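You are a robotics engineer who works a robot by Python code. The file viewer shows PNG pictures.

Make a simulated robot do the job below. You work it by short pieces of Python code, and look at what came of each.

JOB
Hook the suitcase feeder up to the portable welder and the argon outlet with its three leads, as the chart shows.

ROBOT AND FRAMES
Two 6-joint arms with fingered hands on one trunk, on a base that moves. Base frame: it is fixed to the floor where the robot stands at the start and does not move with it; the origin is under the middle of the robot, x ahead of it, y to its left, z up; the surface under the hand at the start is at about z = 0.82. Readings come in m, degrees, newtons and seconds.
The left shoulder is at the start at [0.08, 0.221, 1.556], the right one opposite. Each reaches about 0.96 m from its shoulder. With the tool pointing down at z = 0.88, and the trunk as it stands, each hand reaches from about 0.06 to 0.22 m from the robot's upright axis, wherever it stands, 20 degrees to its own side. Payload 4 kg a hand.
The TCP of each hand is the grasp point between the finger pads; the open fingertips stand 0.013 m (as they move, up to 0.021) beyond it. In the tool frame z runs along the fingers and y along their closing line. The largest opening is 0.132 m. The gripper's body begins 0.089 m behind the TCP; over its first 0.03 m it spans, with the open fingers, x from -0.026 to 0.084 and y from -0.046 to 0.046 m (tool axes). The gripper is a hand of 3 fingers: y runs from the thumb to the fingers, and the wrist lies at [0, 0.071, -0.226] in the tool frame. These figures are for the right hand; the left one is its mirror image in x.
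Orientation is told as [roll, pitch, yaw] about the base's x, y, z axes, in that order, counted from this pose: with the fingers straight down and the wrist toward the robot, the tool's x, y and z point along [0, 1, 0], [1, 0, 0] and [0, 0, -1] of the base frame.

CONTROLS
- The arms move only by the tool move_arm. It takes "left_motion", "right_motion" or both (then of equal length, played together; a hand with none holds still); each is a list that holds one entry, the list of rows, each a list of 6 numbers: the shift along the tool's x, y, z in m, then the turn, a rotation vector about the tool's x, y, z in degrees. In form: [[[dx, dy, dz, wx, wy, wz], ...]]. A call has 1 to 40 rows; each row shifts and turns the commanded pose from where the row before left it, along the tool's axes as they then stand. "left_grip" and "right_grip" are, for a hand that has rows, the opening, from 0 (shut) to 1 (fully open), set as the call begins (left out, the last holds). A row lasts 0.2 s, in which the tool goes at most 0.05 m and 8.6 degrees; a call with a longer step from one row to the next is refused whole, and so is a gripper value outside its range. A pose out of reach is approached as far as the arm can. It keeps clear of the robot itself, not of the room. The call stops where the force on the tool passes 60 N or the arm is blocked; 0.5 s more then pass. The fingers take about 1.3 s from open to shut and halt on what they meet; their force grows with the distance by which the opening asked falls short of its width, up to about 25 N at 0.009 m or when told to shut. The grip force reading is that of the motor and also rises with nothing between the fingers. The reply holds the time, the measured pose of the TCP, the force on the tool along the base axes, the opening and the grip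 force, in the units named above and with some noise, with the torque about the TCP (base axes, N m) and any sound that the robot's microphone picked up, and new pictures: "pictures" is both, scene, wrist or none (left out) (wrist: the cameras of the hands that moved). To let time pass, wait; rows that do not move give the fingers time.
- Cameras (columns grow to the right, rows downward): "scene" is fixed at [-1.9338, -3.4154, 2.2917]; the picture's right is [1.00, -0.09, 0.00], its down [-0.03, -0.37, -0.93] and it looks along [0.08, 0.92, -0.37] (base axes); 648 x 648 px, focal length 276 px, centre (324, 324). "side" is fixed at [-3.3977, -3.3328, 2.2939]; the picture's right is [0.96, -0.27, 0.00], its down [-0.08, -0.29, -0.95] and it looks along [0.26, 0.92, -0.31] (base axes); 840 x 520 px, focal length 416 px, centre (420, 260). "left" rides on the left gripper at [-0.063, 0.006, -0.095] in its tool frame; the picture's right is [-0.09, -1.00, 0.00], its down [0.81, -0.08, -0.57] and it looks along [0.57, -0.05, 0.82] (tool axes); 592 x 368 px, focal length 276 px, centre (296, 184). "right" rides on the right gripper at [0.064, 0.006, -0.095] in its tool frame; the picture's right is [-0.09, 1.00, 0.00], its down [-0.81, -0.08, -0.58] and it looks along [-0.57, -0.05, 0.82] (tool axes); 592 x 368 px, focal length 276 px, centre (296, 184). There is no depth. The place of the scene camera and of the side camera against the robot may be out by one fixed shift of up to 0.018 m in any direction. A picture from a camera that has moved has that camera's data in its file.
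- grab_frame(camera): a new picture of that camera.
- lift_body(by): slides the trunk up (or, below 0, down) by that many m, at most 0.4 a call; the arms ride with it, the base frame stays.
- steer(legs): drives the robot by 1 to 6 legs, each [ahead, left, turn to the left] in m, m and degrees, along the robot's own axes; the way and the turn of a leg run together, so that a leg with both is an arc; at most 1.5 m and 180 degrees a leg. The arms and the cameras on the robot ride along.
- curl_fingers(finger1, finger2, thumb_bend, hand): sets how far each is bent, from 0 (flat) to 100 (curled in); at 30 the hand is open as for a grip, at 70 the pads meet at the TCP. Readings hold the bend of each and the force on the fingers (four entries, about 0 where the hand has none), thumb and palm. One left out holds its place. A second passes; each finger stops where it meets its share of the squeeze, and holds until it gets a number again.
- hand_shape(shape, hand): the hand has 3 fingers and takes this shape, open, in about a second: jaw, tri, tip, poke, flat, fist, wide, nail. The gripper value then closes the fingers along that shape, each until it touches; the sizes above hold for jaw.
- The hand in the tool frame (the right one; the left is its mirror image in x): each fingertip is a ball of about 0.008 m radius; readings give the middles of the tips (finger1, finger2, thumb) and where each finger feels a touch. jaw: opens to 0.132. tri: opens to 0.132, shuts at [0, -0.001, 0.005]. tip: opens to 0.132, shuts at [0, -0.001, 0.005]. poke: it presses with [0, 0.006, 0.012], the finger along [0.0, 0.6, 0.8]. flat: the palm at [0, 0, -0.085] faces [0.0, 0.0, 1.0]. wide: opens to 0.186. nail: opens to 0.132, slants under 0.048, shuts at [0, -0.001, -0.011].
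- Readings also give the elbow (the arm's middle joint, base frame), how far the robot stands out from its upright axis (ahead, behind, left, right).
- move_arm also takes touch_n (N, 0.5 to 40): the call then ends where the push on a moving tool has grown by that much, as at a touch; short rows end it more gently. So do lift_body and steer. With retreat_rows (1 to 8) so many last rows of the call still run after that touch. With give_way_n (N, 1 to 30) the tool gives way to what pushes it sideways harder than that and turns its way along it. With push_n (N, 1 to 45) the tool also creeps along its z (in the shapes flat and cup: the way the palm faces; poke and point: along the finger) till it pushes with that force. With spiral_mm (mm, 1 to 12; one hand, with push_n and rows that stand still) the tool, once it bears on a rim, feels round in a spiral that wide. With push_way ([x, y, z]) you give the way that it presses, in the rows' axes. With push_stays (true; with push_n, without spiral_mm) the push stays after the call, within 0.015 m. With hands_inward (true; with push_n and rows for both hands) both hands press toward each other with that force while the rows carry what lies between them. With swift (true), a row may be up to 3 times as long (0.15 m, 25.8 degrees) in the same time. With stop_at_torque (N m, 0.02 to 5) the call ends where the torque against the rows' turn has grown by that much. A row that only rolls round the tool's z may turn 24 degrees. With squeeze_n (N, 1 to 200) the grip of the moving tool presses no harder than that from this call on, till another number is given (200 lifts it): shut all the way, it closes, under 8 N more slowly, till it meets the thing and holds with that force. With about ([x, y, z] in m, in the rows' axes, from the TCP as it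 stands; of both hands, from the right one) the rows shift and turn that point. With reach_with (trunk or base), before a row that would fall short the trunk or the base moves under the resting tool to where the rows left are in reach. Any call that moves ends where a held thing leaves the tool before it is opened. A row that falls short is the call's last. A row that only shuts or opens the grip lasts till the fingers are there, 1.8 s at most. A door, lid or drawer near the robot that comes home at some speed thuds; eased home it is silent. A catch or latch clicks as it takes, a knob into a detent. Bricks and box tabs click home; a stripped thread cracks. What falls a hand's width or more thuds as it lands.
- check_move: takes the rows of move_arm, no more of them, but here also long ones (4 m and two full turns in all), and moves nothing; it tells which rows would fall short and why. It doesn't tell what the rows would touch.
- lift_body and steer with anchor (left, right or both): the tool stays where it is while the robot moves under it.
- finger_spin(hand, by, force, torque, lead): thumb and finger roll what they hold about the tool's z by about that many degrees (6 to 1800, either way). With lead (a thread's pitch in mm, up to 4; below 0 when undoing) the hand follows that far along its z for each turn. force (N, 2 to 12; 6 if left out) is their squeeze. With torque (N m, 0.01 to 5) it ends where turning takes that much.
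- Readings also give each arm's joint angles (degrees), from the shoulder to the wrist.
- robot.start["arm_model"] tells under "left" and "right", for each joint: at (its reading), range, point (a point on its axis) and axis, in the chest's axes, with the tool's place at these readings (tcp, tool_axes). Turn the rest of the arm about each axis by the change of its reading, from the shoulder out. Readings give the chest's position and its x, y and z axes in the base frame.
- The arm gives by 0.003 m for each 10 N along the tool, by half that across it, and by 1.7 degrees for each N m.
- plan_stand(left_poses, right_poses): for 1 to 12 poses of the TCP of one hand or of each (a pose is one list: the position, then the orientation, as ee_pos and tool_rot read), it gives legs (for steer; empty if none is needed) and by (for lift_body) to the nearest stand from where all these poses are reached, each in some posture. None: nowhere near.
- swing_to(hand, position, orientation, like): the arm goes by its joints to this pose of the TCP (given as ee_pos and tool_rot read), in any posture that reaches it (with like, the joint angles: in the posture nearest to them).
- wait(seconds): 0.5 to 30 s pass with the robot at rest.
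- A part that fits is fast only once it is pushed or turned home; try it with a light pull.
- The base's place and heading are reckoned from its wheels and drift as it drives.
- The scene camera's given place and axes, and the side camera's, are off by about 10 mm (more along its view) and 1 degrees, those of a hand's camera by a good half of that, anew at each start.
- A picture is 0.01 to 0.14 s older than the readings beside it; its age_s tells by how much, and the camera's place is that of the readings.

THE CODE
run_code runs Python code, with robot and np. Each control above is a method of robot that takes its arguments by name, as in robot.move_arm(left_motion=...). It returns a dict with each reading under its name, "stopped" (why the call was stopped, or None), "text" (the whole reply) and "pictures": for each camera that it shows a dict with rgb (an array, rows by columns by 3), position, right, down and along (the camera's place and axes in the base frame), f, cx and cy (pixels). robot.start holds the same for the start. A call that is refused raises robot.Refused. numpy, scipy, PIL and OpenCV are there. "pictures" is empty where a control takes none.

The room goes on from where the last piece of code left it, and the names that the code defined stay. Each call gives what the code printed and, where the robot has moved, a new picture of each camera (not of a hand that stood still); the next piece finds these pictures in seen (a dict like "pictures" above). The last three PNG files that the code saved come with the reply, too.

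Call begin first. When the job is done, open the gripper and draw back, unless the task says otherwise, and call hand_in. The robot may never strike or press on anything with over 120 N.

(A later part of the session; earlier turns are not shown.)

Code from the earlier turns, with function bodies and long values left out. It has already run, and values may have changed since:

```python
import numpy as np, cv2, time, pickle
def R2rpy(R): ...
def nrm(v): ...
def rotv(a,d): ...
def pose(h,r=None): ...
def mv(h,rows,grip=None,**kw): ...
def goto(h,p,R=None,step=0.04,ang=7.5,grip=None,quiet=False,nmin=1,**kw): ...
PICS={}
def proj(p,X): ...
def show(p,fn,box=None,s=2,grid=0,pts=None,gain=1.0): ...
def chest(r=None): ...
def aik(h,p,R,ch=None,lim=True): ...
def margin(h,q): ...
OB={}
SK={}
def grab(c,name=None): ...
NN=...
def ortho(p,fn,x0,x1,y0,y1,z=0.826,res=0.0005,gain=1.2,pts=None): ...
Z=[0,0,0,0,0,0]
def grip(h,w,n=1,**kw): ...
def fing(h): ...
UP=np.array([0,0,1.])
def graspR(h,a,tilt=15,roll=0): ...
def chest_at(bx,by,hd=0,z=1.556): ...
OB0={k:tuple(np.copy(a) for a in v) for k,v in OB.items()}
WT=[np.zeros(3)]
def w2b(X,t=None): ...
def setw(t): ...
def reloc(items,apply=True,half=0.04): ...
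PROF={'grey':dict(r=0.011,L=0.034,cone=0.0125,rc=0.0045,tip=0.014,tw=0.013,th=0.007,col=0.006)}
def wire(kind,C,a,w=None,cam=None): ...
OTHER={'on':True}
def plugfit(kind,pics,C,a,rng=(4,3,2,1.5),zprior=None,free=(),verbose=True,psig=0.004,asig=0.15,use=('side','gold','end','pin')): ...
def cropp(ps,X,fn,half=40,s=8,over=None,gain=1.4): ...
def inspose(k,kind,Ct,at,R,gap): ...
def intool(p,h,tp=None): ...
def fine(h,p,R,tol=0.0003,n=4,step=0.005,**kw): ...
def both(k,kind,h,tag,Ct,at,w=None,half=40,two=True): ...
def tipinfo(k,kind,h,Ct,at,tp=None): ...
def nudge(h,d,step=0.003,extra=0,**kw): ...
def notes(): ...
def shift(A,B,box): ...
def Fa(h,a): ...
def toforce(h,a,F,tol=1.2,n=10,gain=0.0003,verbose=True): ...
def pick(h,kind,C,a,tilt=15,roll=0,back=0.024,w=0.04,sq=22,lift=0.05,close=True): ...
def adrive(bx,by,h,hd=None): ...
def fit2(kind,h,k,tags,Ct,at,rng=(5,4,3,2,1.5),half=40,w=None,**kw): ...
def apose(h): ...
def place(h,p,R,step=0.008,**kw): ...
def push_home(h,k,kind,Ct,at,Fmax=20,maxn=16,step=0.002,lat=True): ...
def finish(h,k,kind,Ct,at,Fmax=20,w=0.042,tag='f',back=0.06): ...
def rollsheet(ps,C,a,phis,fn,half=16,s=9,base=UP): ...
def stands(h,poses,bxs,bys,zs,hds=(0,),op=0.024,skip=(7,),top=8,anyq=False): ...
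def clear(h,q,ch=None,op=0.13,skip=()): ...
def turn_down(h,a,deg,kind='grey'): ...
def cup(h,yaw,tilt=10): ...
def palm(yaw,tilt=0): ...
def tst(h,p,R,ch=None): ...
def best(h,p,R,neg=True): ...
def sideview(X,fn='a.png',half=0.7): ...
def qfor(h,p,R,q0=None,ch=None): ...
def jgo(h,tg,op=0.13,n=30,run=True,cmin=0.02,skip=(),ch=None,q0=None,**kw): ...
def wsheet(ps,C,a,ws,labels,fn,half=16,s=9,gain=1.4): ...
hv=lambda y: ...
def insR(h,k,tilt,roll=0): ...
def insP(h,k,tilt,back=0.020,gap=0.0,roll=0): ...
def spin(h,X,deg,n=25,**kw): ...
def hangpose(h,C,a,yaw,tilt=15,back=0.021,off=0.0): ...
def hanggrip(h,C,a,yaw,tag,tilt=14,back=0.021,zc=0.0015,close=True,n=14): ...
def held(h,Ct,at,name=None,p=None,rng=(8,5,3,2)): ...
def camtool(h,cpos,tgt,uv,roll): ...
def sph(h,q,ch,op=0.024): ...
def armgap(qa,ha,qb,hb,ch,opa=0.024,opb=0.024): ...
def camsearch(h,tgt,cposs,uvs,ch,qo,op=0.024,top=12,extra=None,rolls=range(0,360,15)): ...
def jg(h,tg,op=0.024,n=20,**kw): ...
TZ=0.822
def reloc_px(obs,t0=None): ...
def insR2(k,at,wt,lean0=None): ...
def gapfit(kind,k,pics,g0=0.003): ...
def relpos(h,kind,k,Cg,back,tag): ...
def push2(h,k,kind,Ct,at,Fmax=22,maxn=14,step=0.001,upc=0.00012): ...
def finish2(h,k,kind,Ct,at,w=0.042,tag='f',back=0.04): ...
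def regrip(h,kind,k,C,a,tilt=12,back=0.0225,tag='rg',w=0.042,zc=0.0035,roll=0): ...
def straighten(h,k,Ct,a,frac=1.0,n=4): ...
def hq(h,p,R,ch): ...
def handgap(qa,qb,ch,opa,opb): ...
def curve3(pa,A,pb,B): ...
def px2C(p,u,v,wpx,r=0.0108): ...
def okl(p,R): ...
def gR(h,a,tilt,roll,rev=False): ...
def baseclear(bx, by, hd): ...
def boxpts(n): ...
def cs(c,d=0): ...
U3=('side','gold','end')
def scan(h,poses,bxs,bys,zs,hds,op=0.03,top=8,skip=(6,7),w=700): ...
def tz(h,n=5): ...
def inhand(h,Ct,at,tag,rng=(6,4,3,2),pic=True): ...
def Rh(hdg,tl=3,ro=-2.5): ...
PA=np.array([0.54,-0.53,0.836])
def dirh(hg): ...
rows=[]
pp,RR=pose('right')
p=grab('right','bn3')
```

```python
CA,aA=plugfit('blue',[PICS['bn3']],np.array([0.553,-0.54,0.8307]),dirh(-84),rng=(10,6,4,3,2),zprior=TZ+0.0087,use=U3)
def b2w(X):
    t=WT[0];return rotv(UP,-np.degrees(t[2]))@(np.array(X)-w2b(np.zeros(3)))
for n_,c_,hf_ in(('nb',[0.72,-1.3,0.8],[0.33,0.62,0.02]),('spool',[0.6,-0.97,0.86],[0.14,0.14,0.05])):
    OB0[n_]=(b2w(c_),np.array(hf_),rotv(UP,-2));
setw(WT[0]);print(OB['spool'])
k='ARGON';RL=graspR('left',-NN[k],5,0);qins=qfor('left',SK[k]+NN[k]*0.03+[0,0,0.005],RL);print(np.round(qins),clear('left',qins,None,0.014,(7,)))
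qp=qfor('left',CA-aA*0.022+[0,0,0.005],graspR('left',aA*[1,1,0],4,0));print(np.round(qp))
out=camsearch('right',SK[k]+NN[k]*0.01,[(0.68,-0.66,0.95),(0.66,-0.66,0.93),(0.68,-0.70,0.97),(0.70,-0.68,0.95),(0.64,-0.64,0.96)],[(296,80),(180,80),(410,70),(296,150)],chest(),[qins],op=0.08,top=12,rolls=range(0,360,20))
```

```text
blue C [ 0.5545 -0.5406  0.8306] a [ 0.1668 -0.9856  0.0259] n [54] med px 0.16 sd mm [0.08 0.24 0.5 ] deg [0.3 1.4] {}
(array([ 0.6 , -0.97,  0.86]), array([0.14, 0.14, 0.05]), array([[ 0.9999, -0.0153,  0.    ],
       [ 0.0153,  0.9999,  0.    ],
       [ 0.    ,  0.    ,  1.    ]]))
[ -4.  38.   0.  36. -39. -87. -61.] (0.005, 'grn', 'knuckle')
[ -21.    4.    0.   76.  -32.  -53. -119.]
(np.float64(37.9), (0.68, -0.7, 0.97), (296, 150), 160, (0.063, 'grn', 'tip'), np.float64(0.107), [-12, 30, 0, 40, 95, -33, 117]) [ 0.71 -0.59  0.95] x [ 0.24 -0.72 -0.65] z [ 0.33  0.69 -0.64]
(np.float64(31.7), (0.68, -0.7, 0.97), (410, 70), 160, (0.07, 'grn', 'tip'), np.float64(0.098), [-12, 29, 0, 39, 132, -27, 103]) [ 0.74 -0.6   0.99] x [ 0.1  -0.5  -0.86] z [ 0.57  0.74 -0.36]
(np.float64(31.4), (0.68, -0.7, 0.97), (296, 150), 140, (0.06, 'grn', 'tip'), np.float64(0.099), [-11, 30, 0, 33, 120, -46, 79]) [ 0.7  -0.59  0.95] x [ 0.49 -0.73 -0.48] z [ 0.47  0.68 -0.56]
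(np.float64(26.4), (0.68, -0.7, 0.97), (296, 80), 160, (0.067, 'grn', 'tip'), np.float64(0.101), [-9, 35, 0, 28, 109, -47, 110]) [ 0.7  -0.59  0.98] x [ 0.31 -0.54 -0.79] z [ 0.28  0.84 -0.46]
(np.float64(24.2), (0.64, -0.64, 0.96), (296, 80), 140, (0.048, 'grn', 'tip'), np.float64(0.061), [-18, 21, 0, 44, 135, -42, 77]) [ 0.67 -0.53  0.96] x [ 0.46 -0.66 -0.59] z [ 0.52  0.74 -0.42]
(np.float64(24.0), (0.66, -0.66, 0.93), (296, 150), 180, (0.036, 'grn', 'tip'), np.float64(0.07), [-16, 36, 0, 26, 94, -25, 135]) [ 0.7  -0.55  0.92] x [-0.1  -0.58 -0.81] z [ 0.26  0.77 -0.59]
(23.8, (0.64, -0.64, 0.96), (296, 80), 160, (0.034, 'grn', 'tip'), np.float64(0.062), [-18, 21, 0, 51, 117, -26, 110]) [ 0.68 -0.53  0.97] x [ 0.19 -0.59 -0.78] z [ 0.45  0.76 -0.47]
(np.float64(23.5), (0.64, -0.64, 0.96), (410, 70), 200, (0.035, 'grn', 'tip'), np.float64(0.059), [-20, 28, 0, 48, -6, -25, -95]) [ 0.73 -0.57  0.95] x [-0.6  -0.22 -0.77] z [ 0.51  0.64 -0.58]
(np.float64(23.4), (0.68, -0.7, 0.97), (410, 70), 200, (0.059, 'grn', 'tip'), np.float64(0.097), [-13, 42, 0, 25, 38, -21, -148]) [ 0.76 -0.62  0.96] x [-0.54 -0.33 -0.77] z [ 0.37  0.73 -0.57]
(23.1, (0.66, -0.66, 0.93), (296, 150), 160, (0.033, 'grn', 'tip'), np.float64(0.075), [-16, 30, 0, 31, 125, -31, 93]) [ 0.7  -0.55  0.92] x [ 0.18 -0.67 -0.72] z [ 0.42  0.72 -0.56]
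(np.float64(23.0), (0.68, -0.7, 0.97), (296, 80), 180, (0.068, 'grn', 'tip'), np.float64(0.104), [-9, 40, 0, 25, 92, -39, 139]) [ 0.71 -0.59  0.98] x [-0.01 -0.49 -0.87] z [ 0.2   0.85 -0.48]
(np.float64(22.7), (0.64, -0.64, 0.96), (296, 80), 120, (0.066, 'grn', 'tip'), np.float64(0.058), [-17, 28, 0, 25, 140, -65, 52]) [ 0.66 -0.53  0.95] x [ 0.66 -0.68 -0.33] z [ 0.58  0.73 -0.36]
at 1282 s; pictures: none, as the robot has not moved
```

```python
import io,contextlib
with contextlib.redirect_stdout(io.StringIO()):
    out=camsearch('right',SK[k]+NN[k]*0.01,[(x_,y_,z_) for x_ in(0.64,0.67) for y_ in(-0.62,-0.66) for z_ in(0.93,0.96)],[(296,70),(410,70),(470,90)],chest(),[qins,qp],op=0.033,top=0,rolls=range(160,260,10))
o2=[t for t in out if t[6][6]<0]
for t in o2[:12]: print(t[:7],np.round(t[7],2))
with contextlib.redirect_stdout(io.StringIO()):
    out=camsearch('right',SK[k]+NN[k]*0.01,[(x_,y_,z_) for x_ in(0.64,0.67) for y_ in(-0.62,-0.66) for z_ in(0.93,0.96)],[(296,70),(410,70),(470,90)],chest(),[qins],op=0.033,top=0,rolls=range(160,260,10))
o2=[t for t in out if t[6][6]<0]
for i,t in enumerate(o2[:12]): print(i,t[:7],np.round(t[7],2))
```

```text
(np.float64(32.5), (0.64, -0.66, 0.96), (410, 70), 210, (0.049, 'grn', 'tip'), np.float64(0.081), [-17, 33, 0, 42, 6, -31, -103]) [ 0.73 -0.59  0.94]
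(np.float64(29.1), (0.64, -0.66, 0.93), (410, 70), 200, (0.049, 'grn', 'tip'), np.float64(0.073), [-16, 31, 0, 37, 24, -14, -122]) [ 0.73 -0.59  0.93]
(np.float64(28.0), (0.64, -0.66, 0.96), (410, 70), 220, (0.051, 'grn', 'tip'), np.float64(0.095), [-16, 40, 0, 30, 9, -35, -102]) [ 0.73 -0.59  0.93]
(np.float64(27.5), (0.64, -0.66, 0.96), (470, 90), 210, (0.057, 'grn', 'tip'), np.float64(0.069), [-19, 35, 0, 39, -14, -36, -85]) [ 0.73 -0.61  0.92]
(np.float64(27.5), (0.67, -0.66, 0.96), (470, 90), 200, (0.043, 'grn', 'tip'), np.float64(0.069), [-19, 40, 0, 29, -16, -22, -91]) [ 0.76 -0.59  0.93]
(np.float64(27.3), (0.64, -0.66, 0.96), (410, 70), 200, (0.048, 'grn', 'tip'), np.float64(0.068), [-18, 28, 0, 49, 3, -24, -105]) [ 0.73 -0.59  0.95]
(np.float64(24.8), (0.64, -0.66, 0.93), (410, 70), 210, (0.049, 'grn', 'tip'), np.float64(0.085), [-15, 37, 0, 27, 24, -20, -118]) [ 0.73 -0.59  0.92]
(np.float64(22.4), (0.64, -0.66, 0.96), (410, 70), 190, (0.048, 'grn', 'tip'), np.float64(0.056), [-18, 25, 0, 53, 2, -16, -108]) [ 0.73 -0.59  0.96]
(22.4, (0.67, -0.66, 0.96), (410, 70), 200, (0.032, 'grn', 'tip'), np.float64(0.083), [-17, 38, 0, 31, 21, -18, -126]) [ 0.75 -0.58  0.95]
(np.float64(22.2), (0.64, -0.66, 0.93), (470, 90), 200, (0.054, 'grn', 'tip'), np.float64(0.055), [-19, 32, 0, 37, -17, -20, -81]) [ 0.74 -0.6   0.92]
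(np.float64(22.2), (0.64, -0.66, 0.93), (470, 90), 210, (0.055, 'grn', 'tip'), np.float64(0.072), [-18, 40, 0, 24, -8, -24, -87]) [ 0.74 -0.6   0.9 ]
(21.7, (0.67, -0.66, 0.96), (410, 70), 190, (0.031, 'grn', 'tip'), np.float64(0.073), [-17, 33, 0, 39, 31, -13, -140]) [ 0.75 -0.58  0.96]
0 (38.5, (0.64, -0.66, 0.96), (470, 90), 200, (0.055, 'grn', 'tip'), np.float64(0.097), [-20, 30, 0, 47, -21, -31, -82]) [ 0.74 -0.6   0.94]
1 (37.1, (0.64, -0.66, 0.93), (470, 90), 190, (0.053, 'grn', 'tip'), np.float64(0.098), [-20, 28, 0, 42, -37, -14, -65]) [ 0.74 -0.6   0.93]
2 (np.float64(36.5), (0.64, -0.66, 0.96), (470, 90), 210, (0.057, 'grn', 'tip'), np.float64(0.091), [-19, 35, 0, 39, -14, -36, -85]) [ 0.73 -0.61  0.92]
3 (36.4, (0.64, -0.66, 0.96), (470, 90), 190, (0.052, 'grn', 'tip'), np.float64(0.094), [-21, 26, 0, 52, -32, -23, -75]) [ 0.74 -0.6   0.95]
4 (35.0, (0.64, -0.66, 0.96), (470, 90), 170, (0.05, 'grn', 'tip'), np.float64(0.091), [-22, 20, 0, 54, -98, -13, -17]) [ 0.73 -0.59  0.97]
5 (35.0, (0.64, -0.66, 0.96), (470, 90), 180, (0.05, 'grn', 'tip'), np.float64(0.091), [-22, 23, 0, 54, -53, -16, -58]) [ 0.74 -0.6   0.96]
6 (np.float64(34.8), (0.64, -0.66, 0.93), (470, 90), 200, (0.054, 'grn', 'tip'), np.float64(0.101), [-19, 32, 0, 37, -17, -20, -81]) [ 0.74 -0.6   0.92]
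7 (34.3, (0.64, -0.66, 0.93), (410, 70), 200, (0.049, 'grn', 'tip'), np.float64(0.09), [-16, 31, 0, 37, 24, -14, -122]) [ 0.73 -0.59  0.93]
8 (34.3, (0.64, -0.66, 0.96), (410, 70), 210, (0.049, 'grn', 'tip'), np.float64(0.09), [-17, 33, 0, 42, 6, -31, -103]) [ 0.73 -0.59  0.94]
9 (33.6, (0.64, -0.66, 0.96), (410, 70), 190, (0.048, 'grn', 'tip'), np.float64(0.085), [-18, 25, 0, 53, 2, -16, -108]) [ 0.73 -0.59  0.96]
10 (33.6, (0.64, -0.66, 0.96), (410, 70), 200, (0.048, 'grn', 'tip'), np.float64(0.087), [-18, 28, 0, 49, 3, -24, -105]) [ 0.73 -0.59  0.95]
11 (np.float64(28.0), (0.64, -0.66, 0.96), (410, 70), 220, (0.051, 'grn', 'tip'), np.float64(0.095), [-16, 40, 0, 30, 9, -35, -102]) [ 0.73 -0.59  0.93]
at 1282 s; pictures: none, as the robot has not moved
```

```python
pc,Rc=camtool('right',np.array([0.64,-0.66,0.96]),SK[k]+NN[k]*0.01,(410,70),210)
pp,RR=pose('right');goto('right',pp+[0,-0.02,0.06],step=0.02,quiet=True)
jg('right',[(pc+[-0.05,-0.03,0.03],Rc),(pc,Rc)],op=0.033,n=24)
p=grab('right','bn4');show(p,'a.png',s=2,pts=[proj(p,SK['ARGON']),proj(p,SK['AIR'])])
RLp=graspR('left',aA*[1,1,0],5,0);c=CA-aA*0.022;c[2]=TZ+0.0087
grip('left',0.032)
jgo('left',[(c+[0,0.03,0.25],RLp),(c+[0,0,0.04],RLp)],op=0.032,run=False,skip=(7,))
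```

```text
right end q [ -17   33    0   42    6  -31 -103] margin 4 clear (0.049, 'grn', 'tip') step 0.022 ang 10.6
right end q [ -17   33    0   42    6  -31 -103] margin 4 clear (0.049, 'grn', 'tip') step 0.017 ang 8.2
right t 1290.2 pos [0.7329, -0.5913, 0.9396] rot [-48.8, -24.9, 127.5] F [0.3, -0.7, 0.1] T [0.0, 0.01, 0.02] open 0.0328 gf 0.0 q [-17.0, 32.3, 0.0, 43.2, 4.6, -32.1, -101.8] stopped None
left end q [ -20    2    0   84  -29  -57 -123] margin 19 clear (0.052, 'other fore', 'wrist') step 0.040 ang 7.2
    [ 0.68 -0.21  1.22] x [ 0.85 -0.41  0.32] z [ 0.38  0.06 -0.92]
    [ 0.67 -0.25  1.2 ] x [ 0.81 -0.52  0.27] z [ 0.32  0.01 -0.95]
    [ 0.61 -0.39  1.14] x [ 0.51 -0.85  0.14] z [ 0.13 -0.08 -0.99]
    [ 0.55 -0.49  1.08] x [ 0.15 -0.98  0.09] z [ 0.02 -0.09 -1.  ]
    [ 0.55 -0.52  0.98] x [ 0.12 -0.99  0.08] z [ 0.01 -0.08 -1.  ]
    [ 0.55 -0.52  0.89] x [ 0.15 -0.98  0.08] z [ 0.01 -0.08 -1.  ]
    [ 0.55 -0.52  0.87] x [ 0.17 -0.98  0.09] z [ 0.01 -0.09 -1.  ]
at 1292 s; pictures: scene, right, left, side, a.png
```

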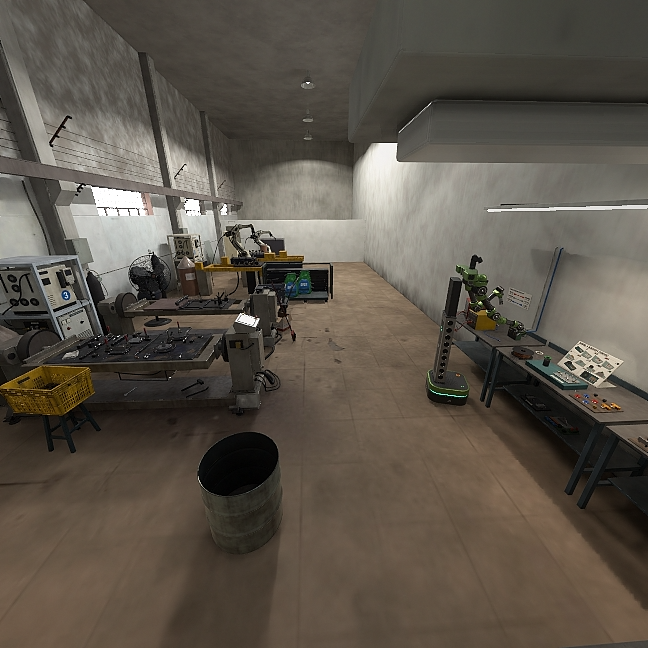

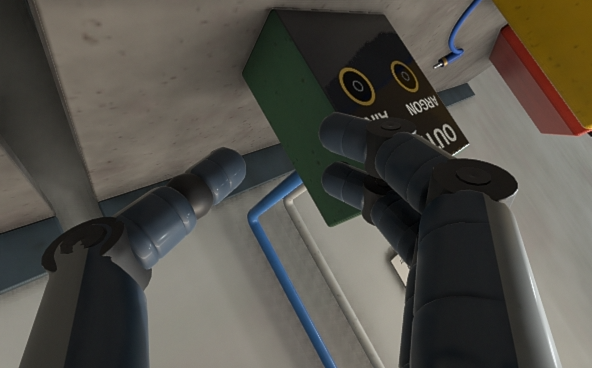

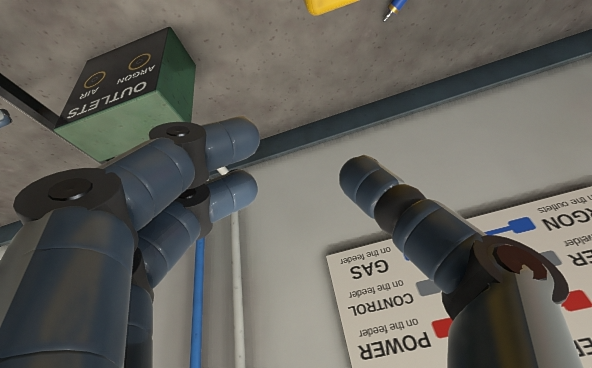

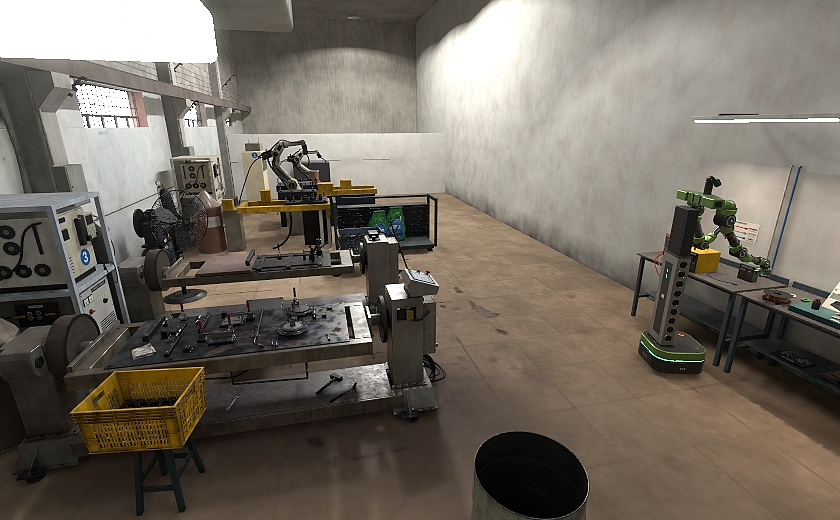

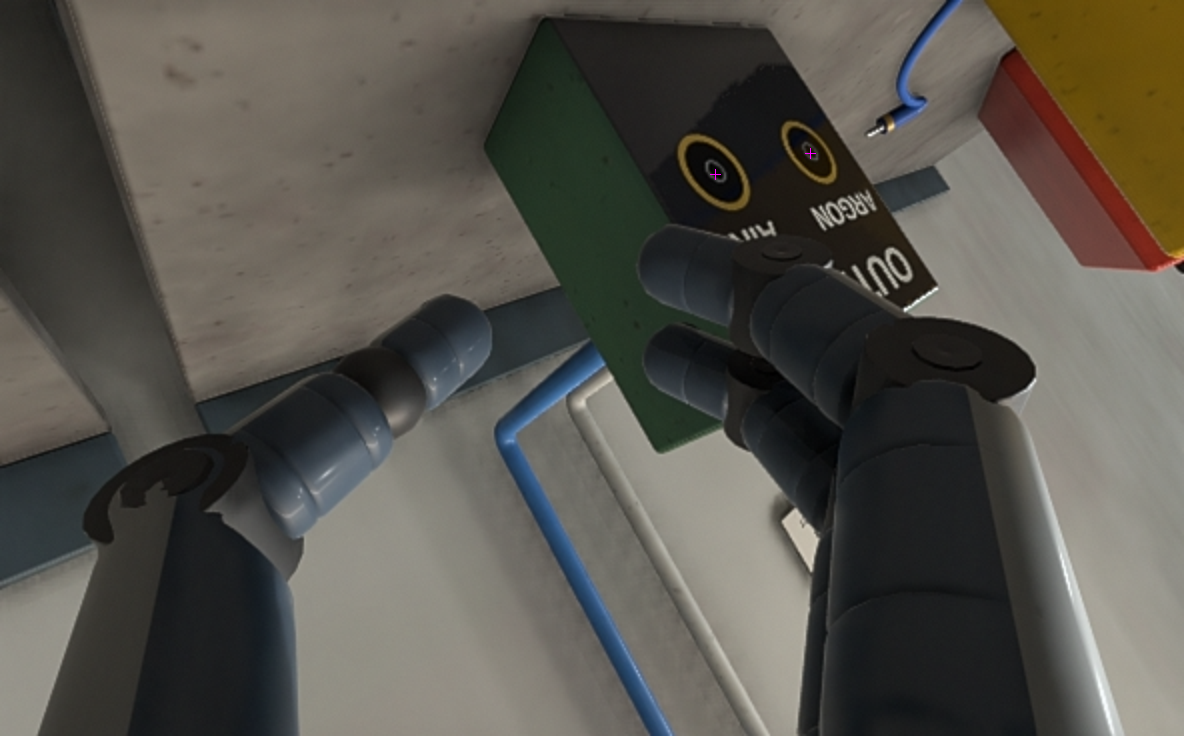

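```python
def pick3(h,C,a,tilt,back,tag,roll=0,sq=17):
    R=graspR(h,nrm(a*[1,1,0]),tilt,roll)
    p=grab(h,tag+'a');C,a=plugfit('blue',[p],C,a,rng=(8,5,3,2),zprior=TZ+0.0087,use=U3)
    cropp([p,p],C-a*0.008,'b.png',half=72,s=5,over=wire('blue',C,a),gain=1.5)
    a=nrm(a*[1,1,0]);R=graspR(h,a,tilt,roll);c=C-a*back;c[2]=TZ+0.0087;tcp=c-R[:,2]*0.005
    goto(h,tcp+[0,0,0.022],R,step=0.006,touch_n=3,quiet=True);mv(h,[Z]*2)
    p=grab(h,tag+'b');C,a=plugfit('blue',[p],C,a,rng=(5,3,2),zprior=TZ+0.0087,use=U3)
    a=nrm(a*[1,1,0]);c=C-a*back;c[2]=TZ+0.0087;tcp=c-R[:,2]*0.005
    goto(h,tcp+[0,0,0.008],R,step=0.004,touch_n=3,quiet=True)
    r=goto(h,tcp+[0,0,-0.005],R,step=0.001,touch_n=3.0);fing(h)
    if pose(h)[0][2]>tcp[2]+0.0025: raise RuntimeError('stopped high')
    grip(h,0.0,squeeze_n=7);grip(h,0.0,squeeze_n=sq,n=3);fing(h)
    pp,RR=apose(h);Ct,at=RR.T@(C-pp),RR.T@a;print('expected',Ct,at)
    pp,RR=pose(h);goto(h,pp+[0,0,0.012],step=0.004,quiet=True);tz(h)
    return inhand(h,Ct,at,tag+'c')
jg('left',[(c+[0,0.03,0.25],RLp),(c+[0,0,0.04],RLp)],op=0.032,n=30,skip=(7,))
Cl,al=pick3('left',CA,aA,5,0.0215,'bp')
```

```text
left end q [ -20    2    0   84  -29  -57 -123] margin 19 clear (0.052, 'other fore', 'wrist') step 0.040 ang 7.2
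left t 1298.7 pos [0.5487, -0.5193, 0.8711] rot [4.9, -0.1, -170.8] F [0.0, -0.7, -0.1] T [-0.02, -0.03, 0.01] open 0.0317 gf 0.0 q [-20.6, 1.8, 0.0, 85.6, -29.3, -58.1, -123.2] stopped None
blue C [ 0.5536 -0.5404  0.8238] a [ 0.1736 -0.9712 -0.1632] n [59] med px 0.23 sd mm [0.17 0.42 0.5 ] deg [0.3 0.7] {}
blue C [ 0.5525 -0.5405  0.8263] a [ 0.1741 -0.9802 -0.0948] n [52] med px 0.18 sd mm [0.15 0.42 0.63] deg [0.3 1.2] {}
left t 1304.4 pos [0.5497, -0.5173, 0.8365] rot [4.9, 0.0, -169.9] F [-0.3, -0.5, 0.0] T [0.0, 0.02, 0.04] open 0.0322 gf 0.1 q [-20.5, 2.9, 0.0, 78.3, -31.8, -53.0, -118.7] stopped stopped in row 10 (left hand): the force on the tool changed by as much as was asked; the commanded pose now lies on the row's line, as far along as the tool got
left jaw open 0.0322 bend [60.0, 60.0, 60.0] tips [[-0.0116, 0.0238, 0.0055], [0.0122, 0.0235, 0.0046], [0.0001, -0.0246, 0.004]] ff [0.3, 0.1, 0.1, 0.1, 0.0, 0.0] gf 0.1
left jaw open 0.0152 bend [66.0, 66.0, 65.0] tips [[-0.0123, 0.0141, 0.0045], [0.0117, 0.015, 0.0054], [0.0003, -0.0142, 0.0038]] ff [8.4, 7.6, 0.1, 0.0, 15.6, 0.0] gf 16.4
    left_touch [[-0.0127, 0.0084, 0.0064], [0.0127, 0.0088, 0.006], [-0.0001, -0.0077, 0.0036]]
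expected [0.0207 0.0009 0.0112] [0.9963 0.0001 0.0855]
touch z [4.6 6.2 3.8] open 0.0152
in hand C [0.022  0.0002 0.012 ] tilt 10.9 yaw 0.4 centre at thumb [0.     0.0001 0.0077] back 0.0224
at 1309 s; pictures: scene, left, side, b.png, a.png
```

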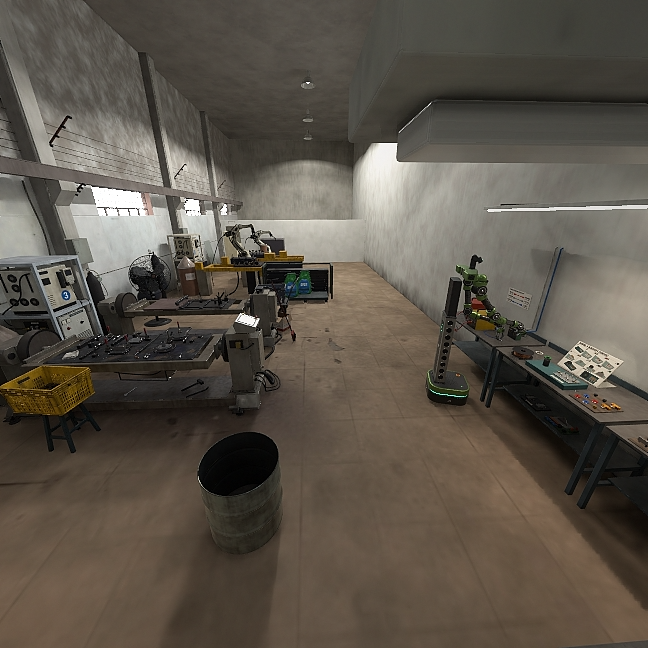

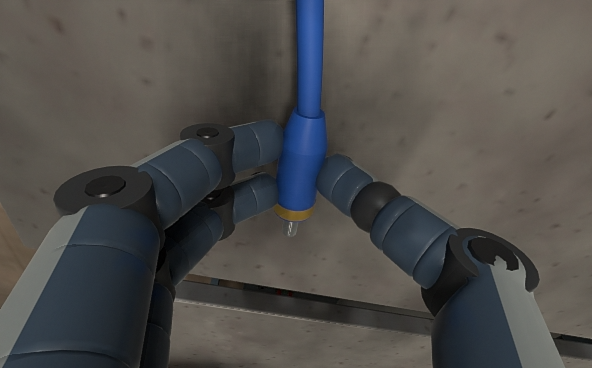

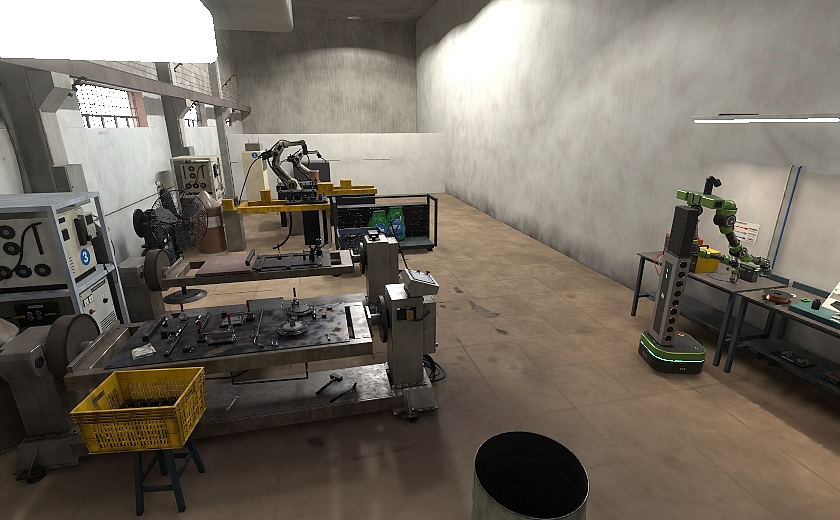

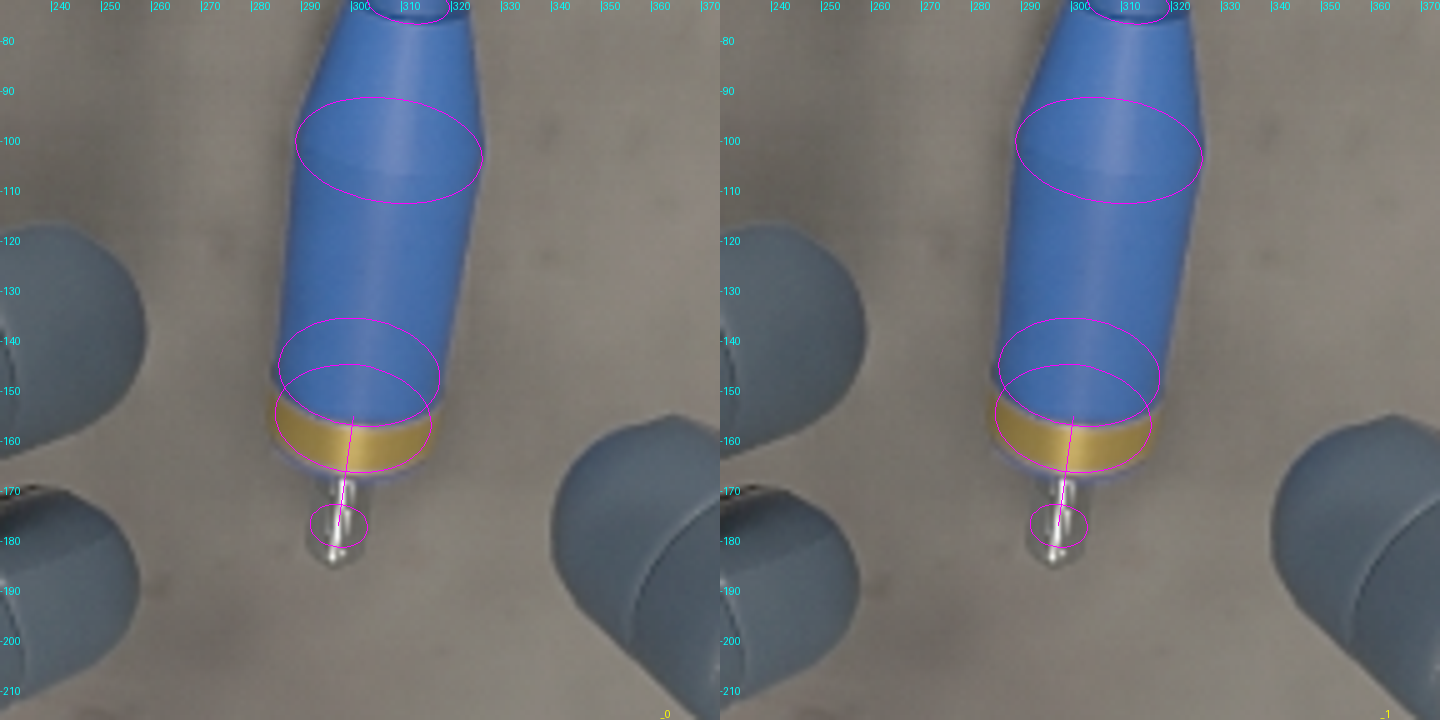

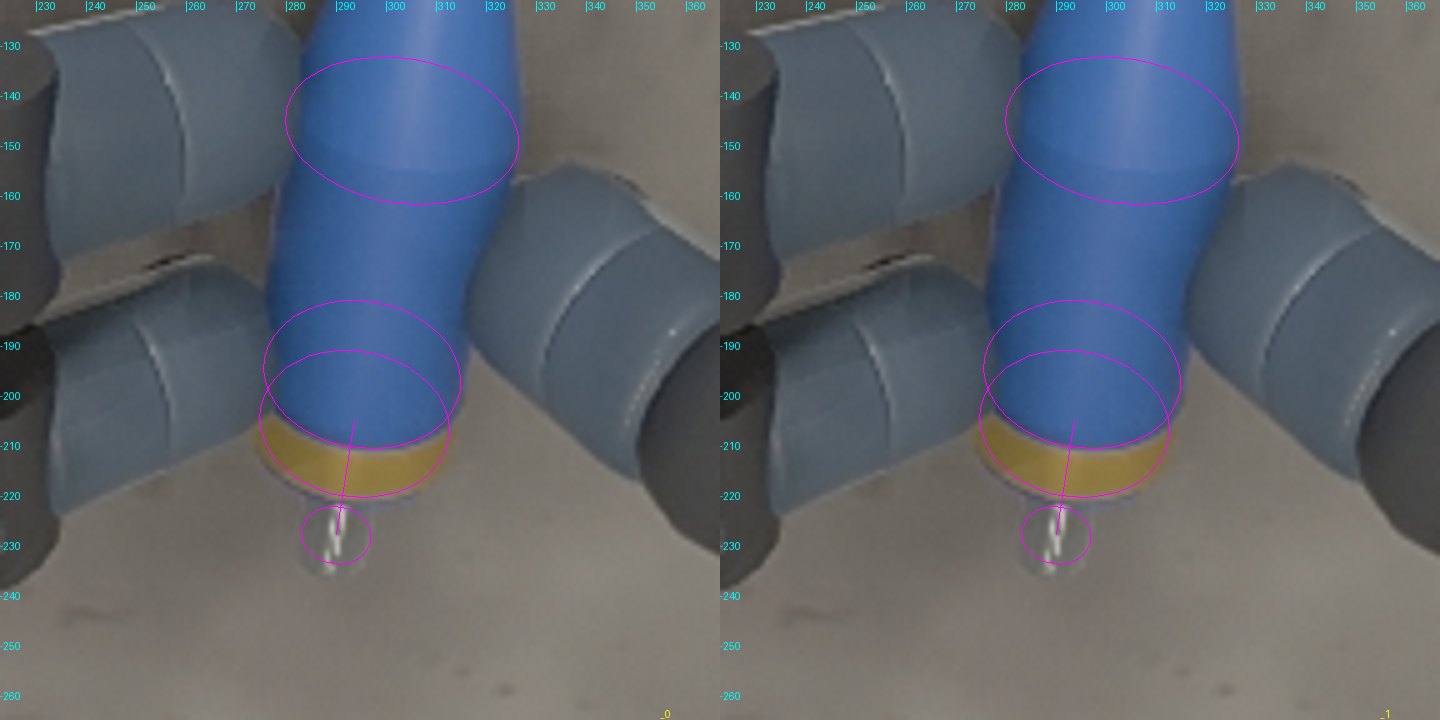

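```python
P3=[PICS['bn3'],PICS['bpa'],PICS['bpb']]
PROF['blue'].update(r=0.009,col=0.0065,L=0.034,cone=0.013,rc=0.0045)
C_,a_=plugfit('blue',P3,CA*[1,1,1],nrm(aA*[1,1,0]),rng=(5,4,3,2,1.5),free=('r','col','L','cone','rc'),use=U3)
print(PROF['blue'])
cropp([P3[0],P3[2]],C_-a_*0.012,'a.png',half=72,s=5,over=wire('blue',C_,a_),gain=1.5)
```

```text
blue C [ 0.5533 -0.5387  0.8272] a [ 0.1799 -0.9751 -0.1295] n [32, 58, 24] med px 0.30 sd mm [0.1  0.14 0.15] deg [0.2 1.1] {'r': 0.0085, 'col': 0.0066, 'L': 0.0356, 'cone': 0.0122, 'rc': 0.0066}
{'r': np.float64(0.008496329889108171), 'L': np.float64(0.03558607542249577), 'cone': np.float64(0.01216555601391574), 'rc': np.float64(0.006594148816176987), 'tip': 0.018, 'rt': 0.0035, 'col': np.float64(0.006609551374670498), 'col0': 0.0012}
at 1309 s; pictures: a.png
```

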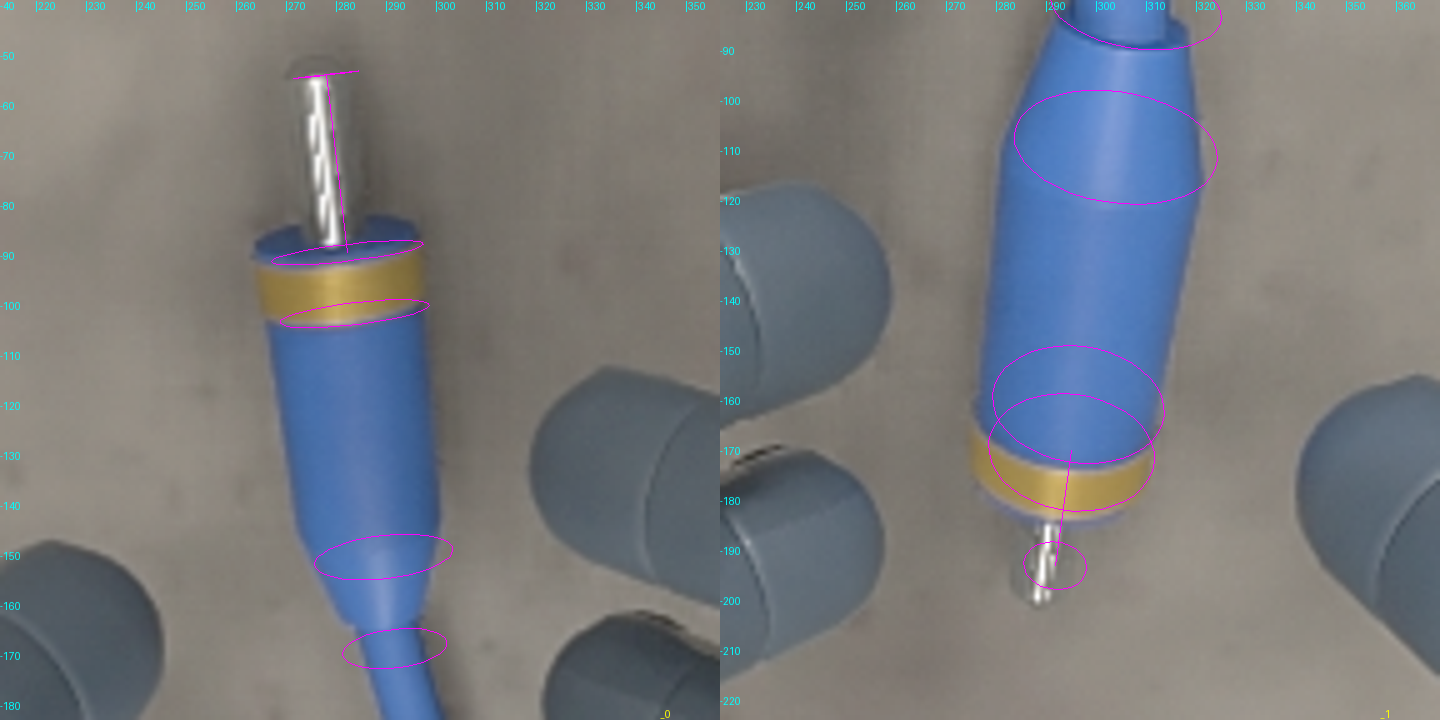

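```python
outp=[]
for n in('bn3','bpa','bpb'):
    PROF['blue']=dict(r=0.009,L=0.0325,cone=0.0125,rc=0.0047,tip=0.018,rt=0.0035,col=0.007,col0=0.0012)
    C_,a_=plugfit('blue',[PICS[n]],np.array([0.554,-0.5405,0.831]),nrm([0.172,-0.985,0]),rng=(5,4,3,2,1.5),free=('r','col','L'),use=U3,asig=0.002,zprior=0.831)
    outp.append((C_,a_,wire('blue',C_,a_)))
cropp([PICS['bn3'],PICS['bn3']],outp[0][0]-outp[0][1]*0.012,'a.png',half=72,s=5,over=outp[0][2],gain=1.5)
cropp([PICS['bpb'],PICS['bpb']],outp[2][0]-outp[2][1]*0.018,'b.png',half=72,s=5,over=outp[2][2],gain=1.5)
```

```text
blue C [ 0.5545 -0.5405  0.831 ] a [ 0.1714 -0.9852  0.0001] n [54] med px 0.15 sd mm [0.06 0.14 0.5 ] deg [0.1 0.1] {'r': 0.0087, 'col': 0.0066, 'L': 0.0324}
blue C [ 0.5525 -0.5367  0.831 ] a [ 0.1671 -0.9859 -0.    ] n [59] med px 0.11 sd mm [0.12 0.34 0.5 ] deg [0.2 0.1] {'r': 0.0085, 'col': 0.0057, 'L': 0.0306}
blue C [ 0.5517 -0.5374  0.831 ] a [ 0.1695 -0.9855 -0.    ] n [59] med px 0.11 sd mm [0.12 0.37 0.49] deg [0.2 0.1] {'r': 0.0085, 'col': 0.0057, 'L': 0.0307}
at 1309 s; pictures: a.png, b.png
```

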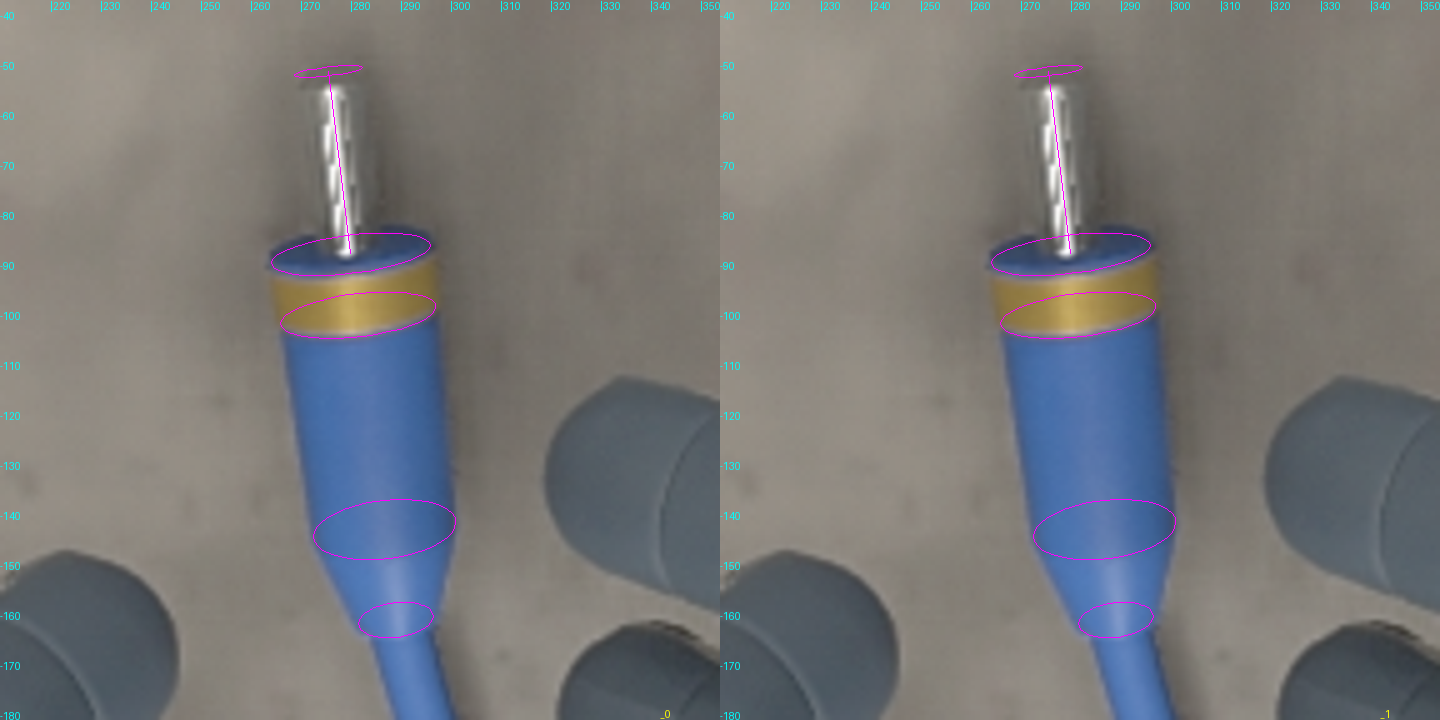

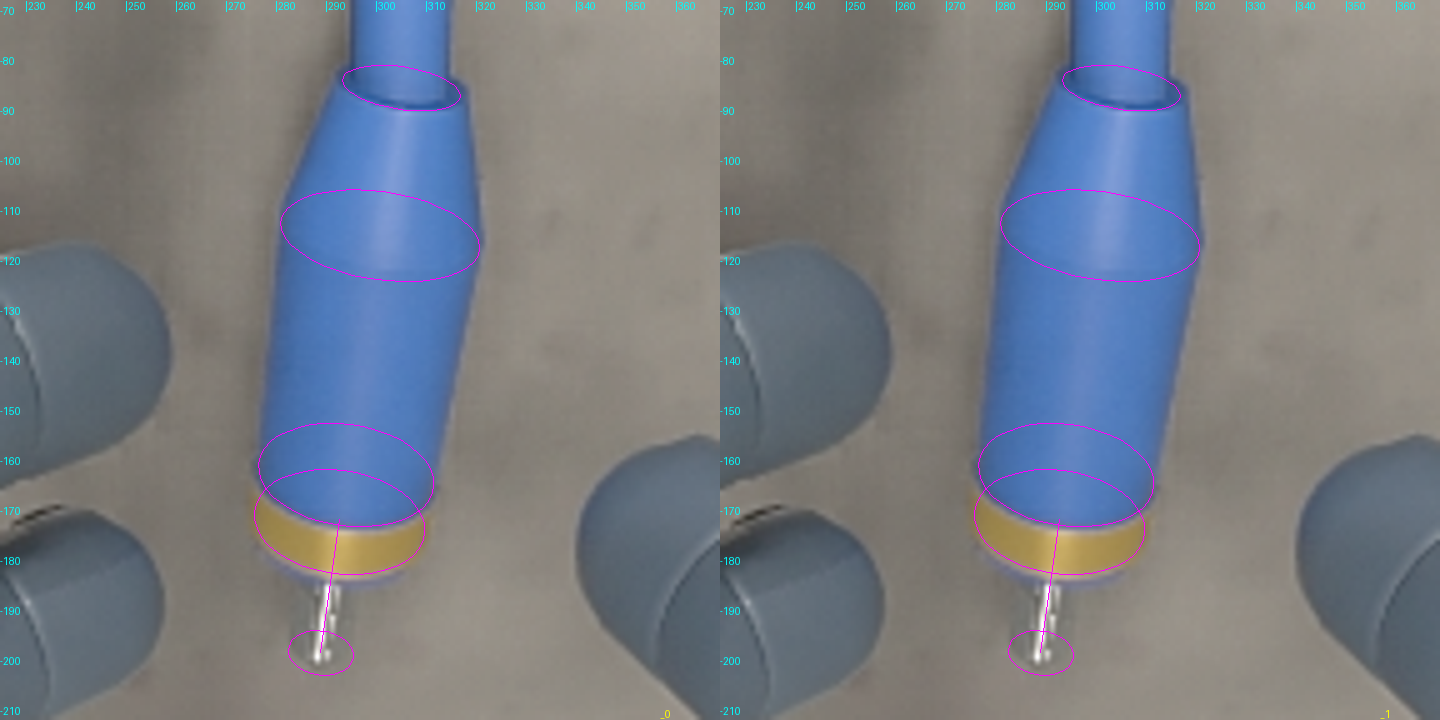

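```python
PROF['blue']=dict(r=0.0085,L=0.0307,cone=0.0125,rc=0.0048,tip=0.0193,rt=0.0035,col=0.0057,col0=0.0)
Cl,al=inhand('left',np.array([0.0195,0,0.0065]),nrm([1,0,0.09]),'bp2')
pose_R_hint=RL=graspR('left',-NN[k],5,0)
P1,R1=inspose(k,'blue',Cl,al,RL,0.03);print(P1,R2rpy(R1))
W=[(np.array([0.575,-0.50,0.86]),graspR('left',dirh(-55),5,0)),(np.array([0.625,-0.45,0.875]),graspR('left',dirh(-20),5,0)),(P1,R1)]
jg('left',W,op=0.015,n=30,skip=(7,),cmin=0.015);tz('left',3)
Cl,al=inhand('left',Cl,al,'bp3',pic=False)
both(k,'blue','left','q0',Cl,al,half=60);show(PICS['q0x'],'c.png',s=2)
```

```text
in hand C [0.0182 0.0008 0.0066] tilt 3.6 yaw 1.5 centre at thumb [0.     0.0003 0.0054] back 0.0182
[ 0.6881 -0.4061  0.9008] [  3.5906   0.018  -87.7904]
left end q [ -5  30   0  51 -38 -95 -64] margin 20 clear (0.04, 'grn', 'knuckle') step 0.014 ang 6.3
left t 1316.0 pos [0.6883, -0.4084, 0.9001] rot [3.5, -0.3, -87.5] F [-0.3, 0.3, 0.0] T [-0.02, -0.03, 0.02] open 0.0152 gf 17.1 q [-5.2, 29.1, 0.0, 52.5, -37.5, -95.4, -64.1] stopped None
touch z [5.1 5.9 3.7] open 0.0152
in hand C [0.0189 0.0008 0.0071] tilt 2.4 yaw 2.1 centre at thumb [0.     0.0001 0.0063] back 0.0189
tip: depth -30.9 left -2.1 up -0.1 mm; angle left -0.5 up 1.2 F [0.0, -0.5, -1.1] T [0.0, 0.02, -0.01]
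at 1317 s; pictures: scene, left, side, a.png, b.png, c.png
```

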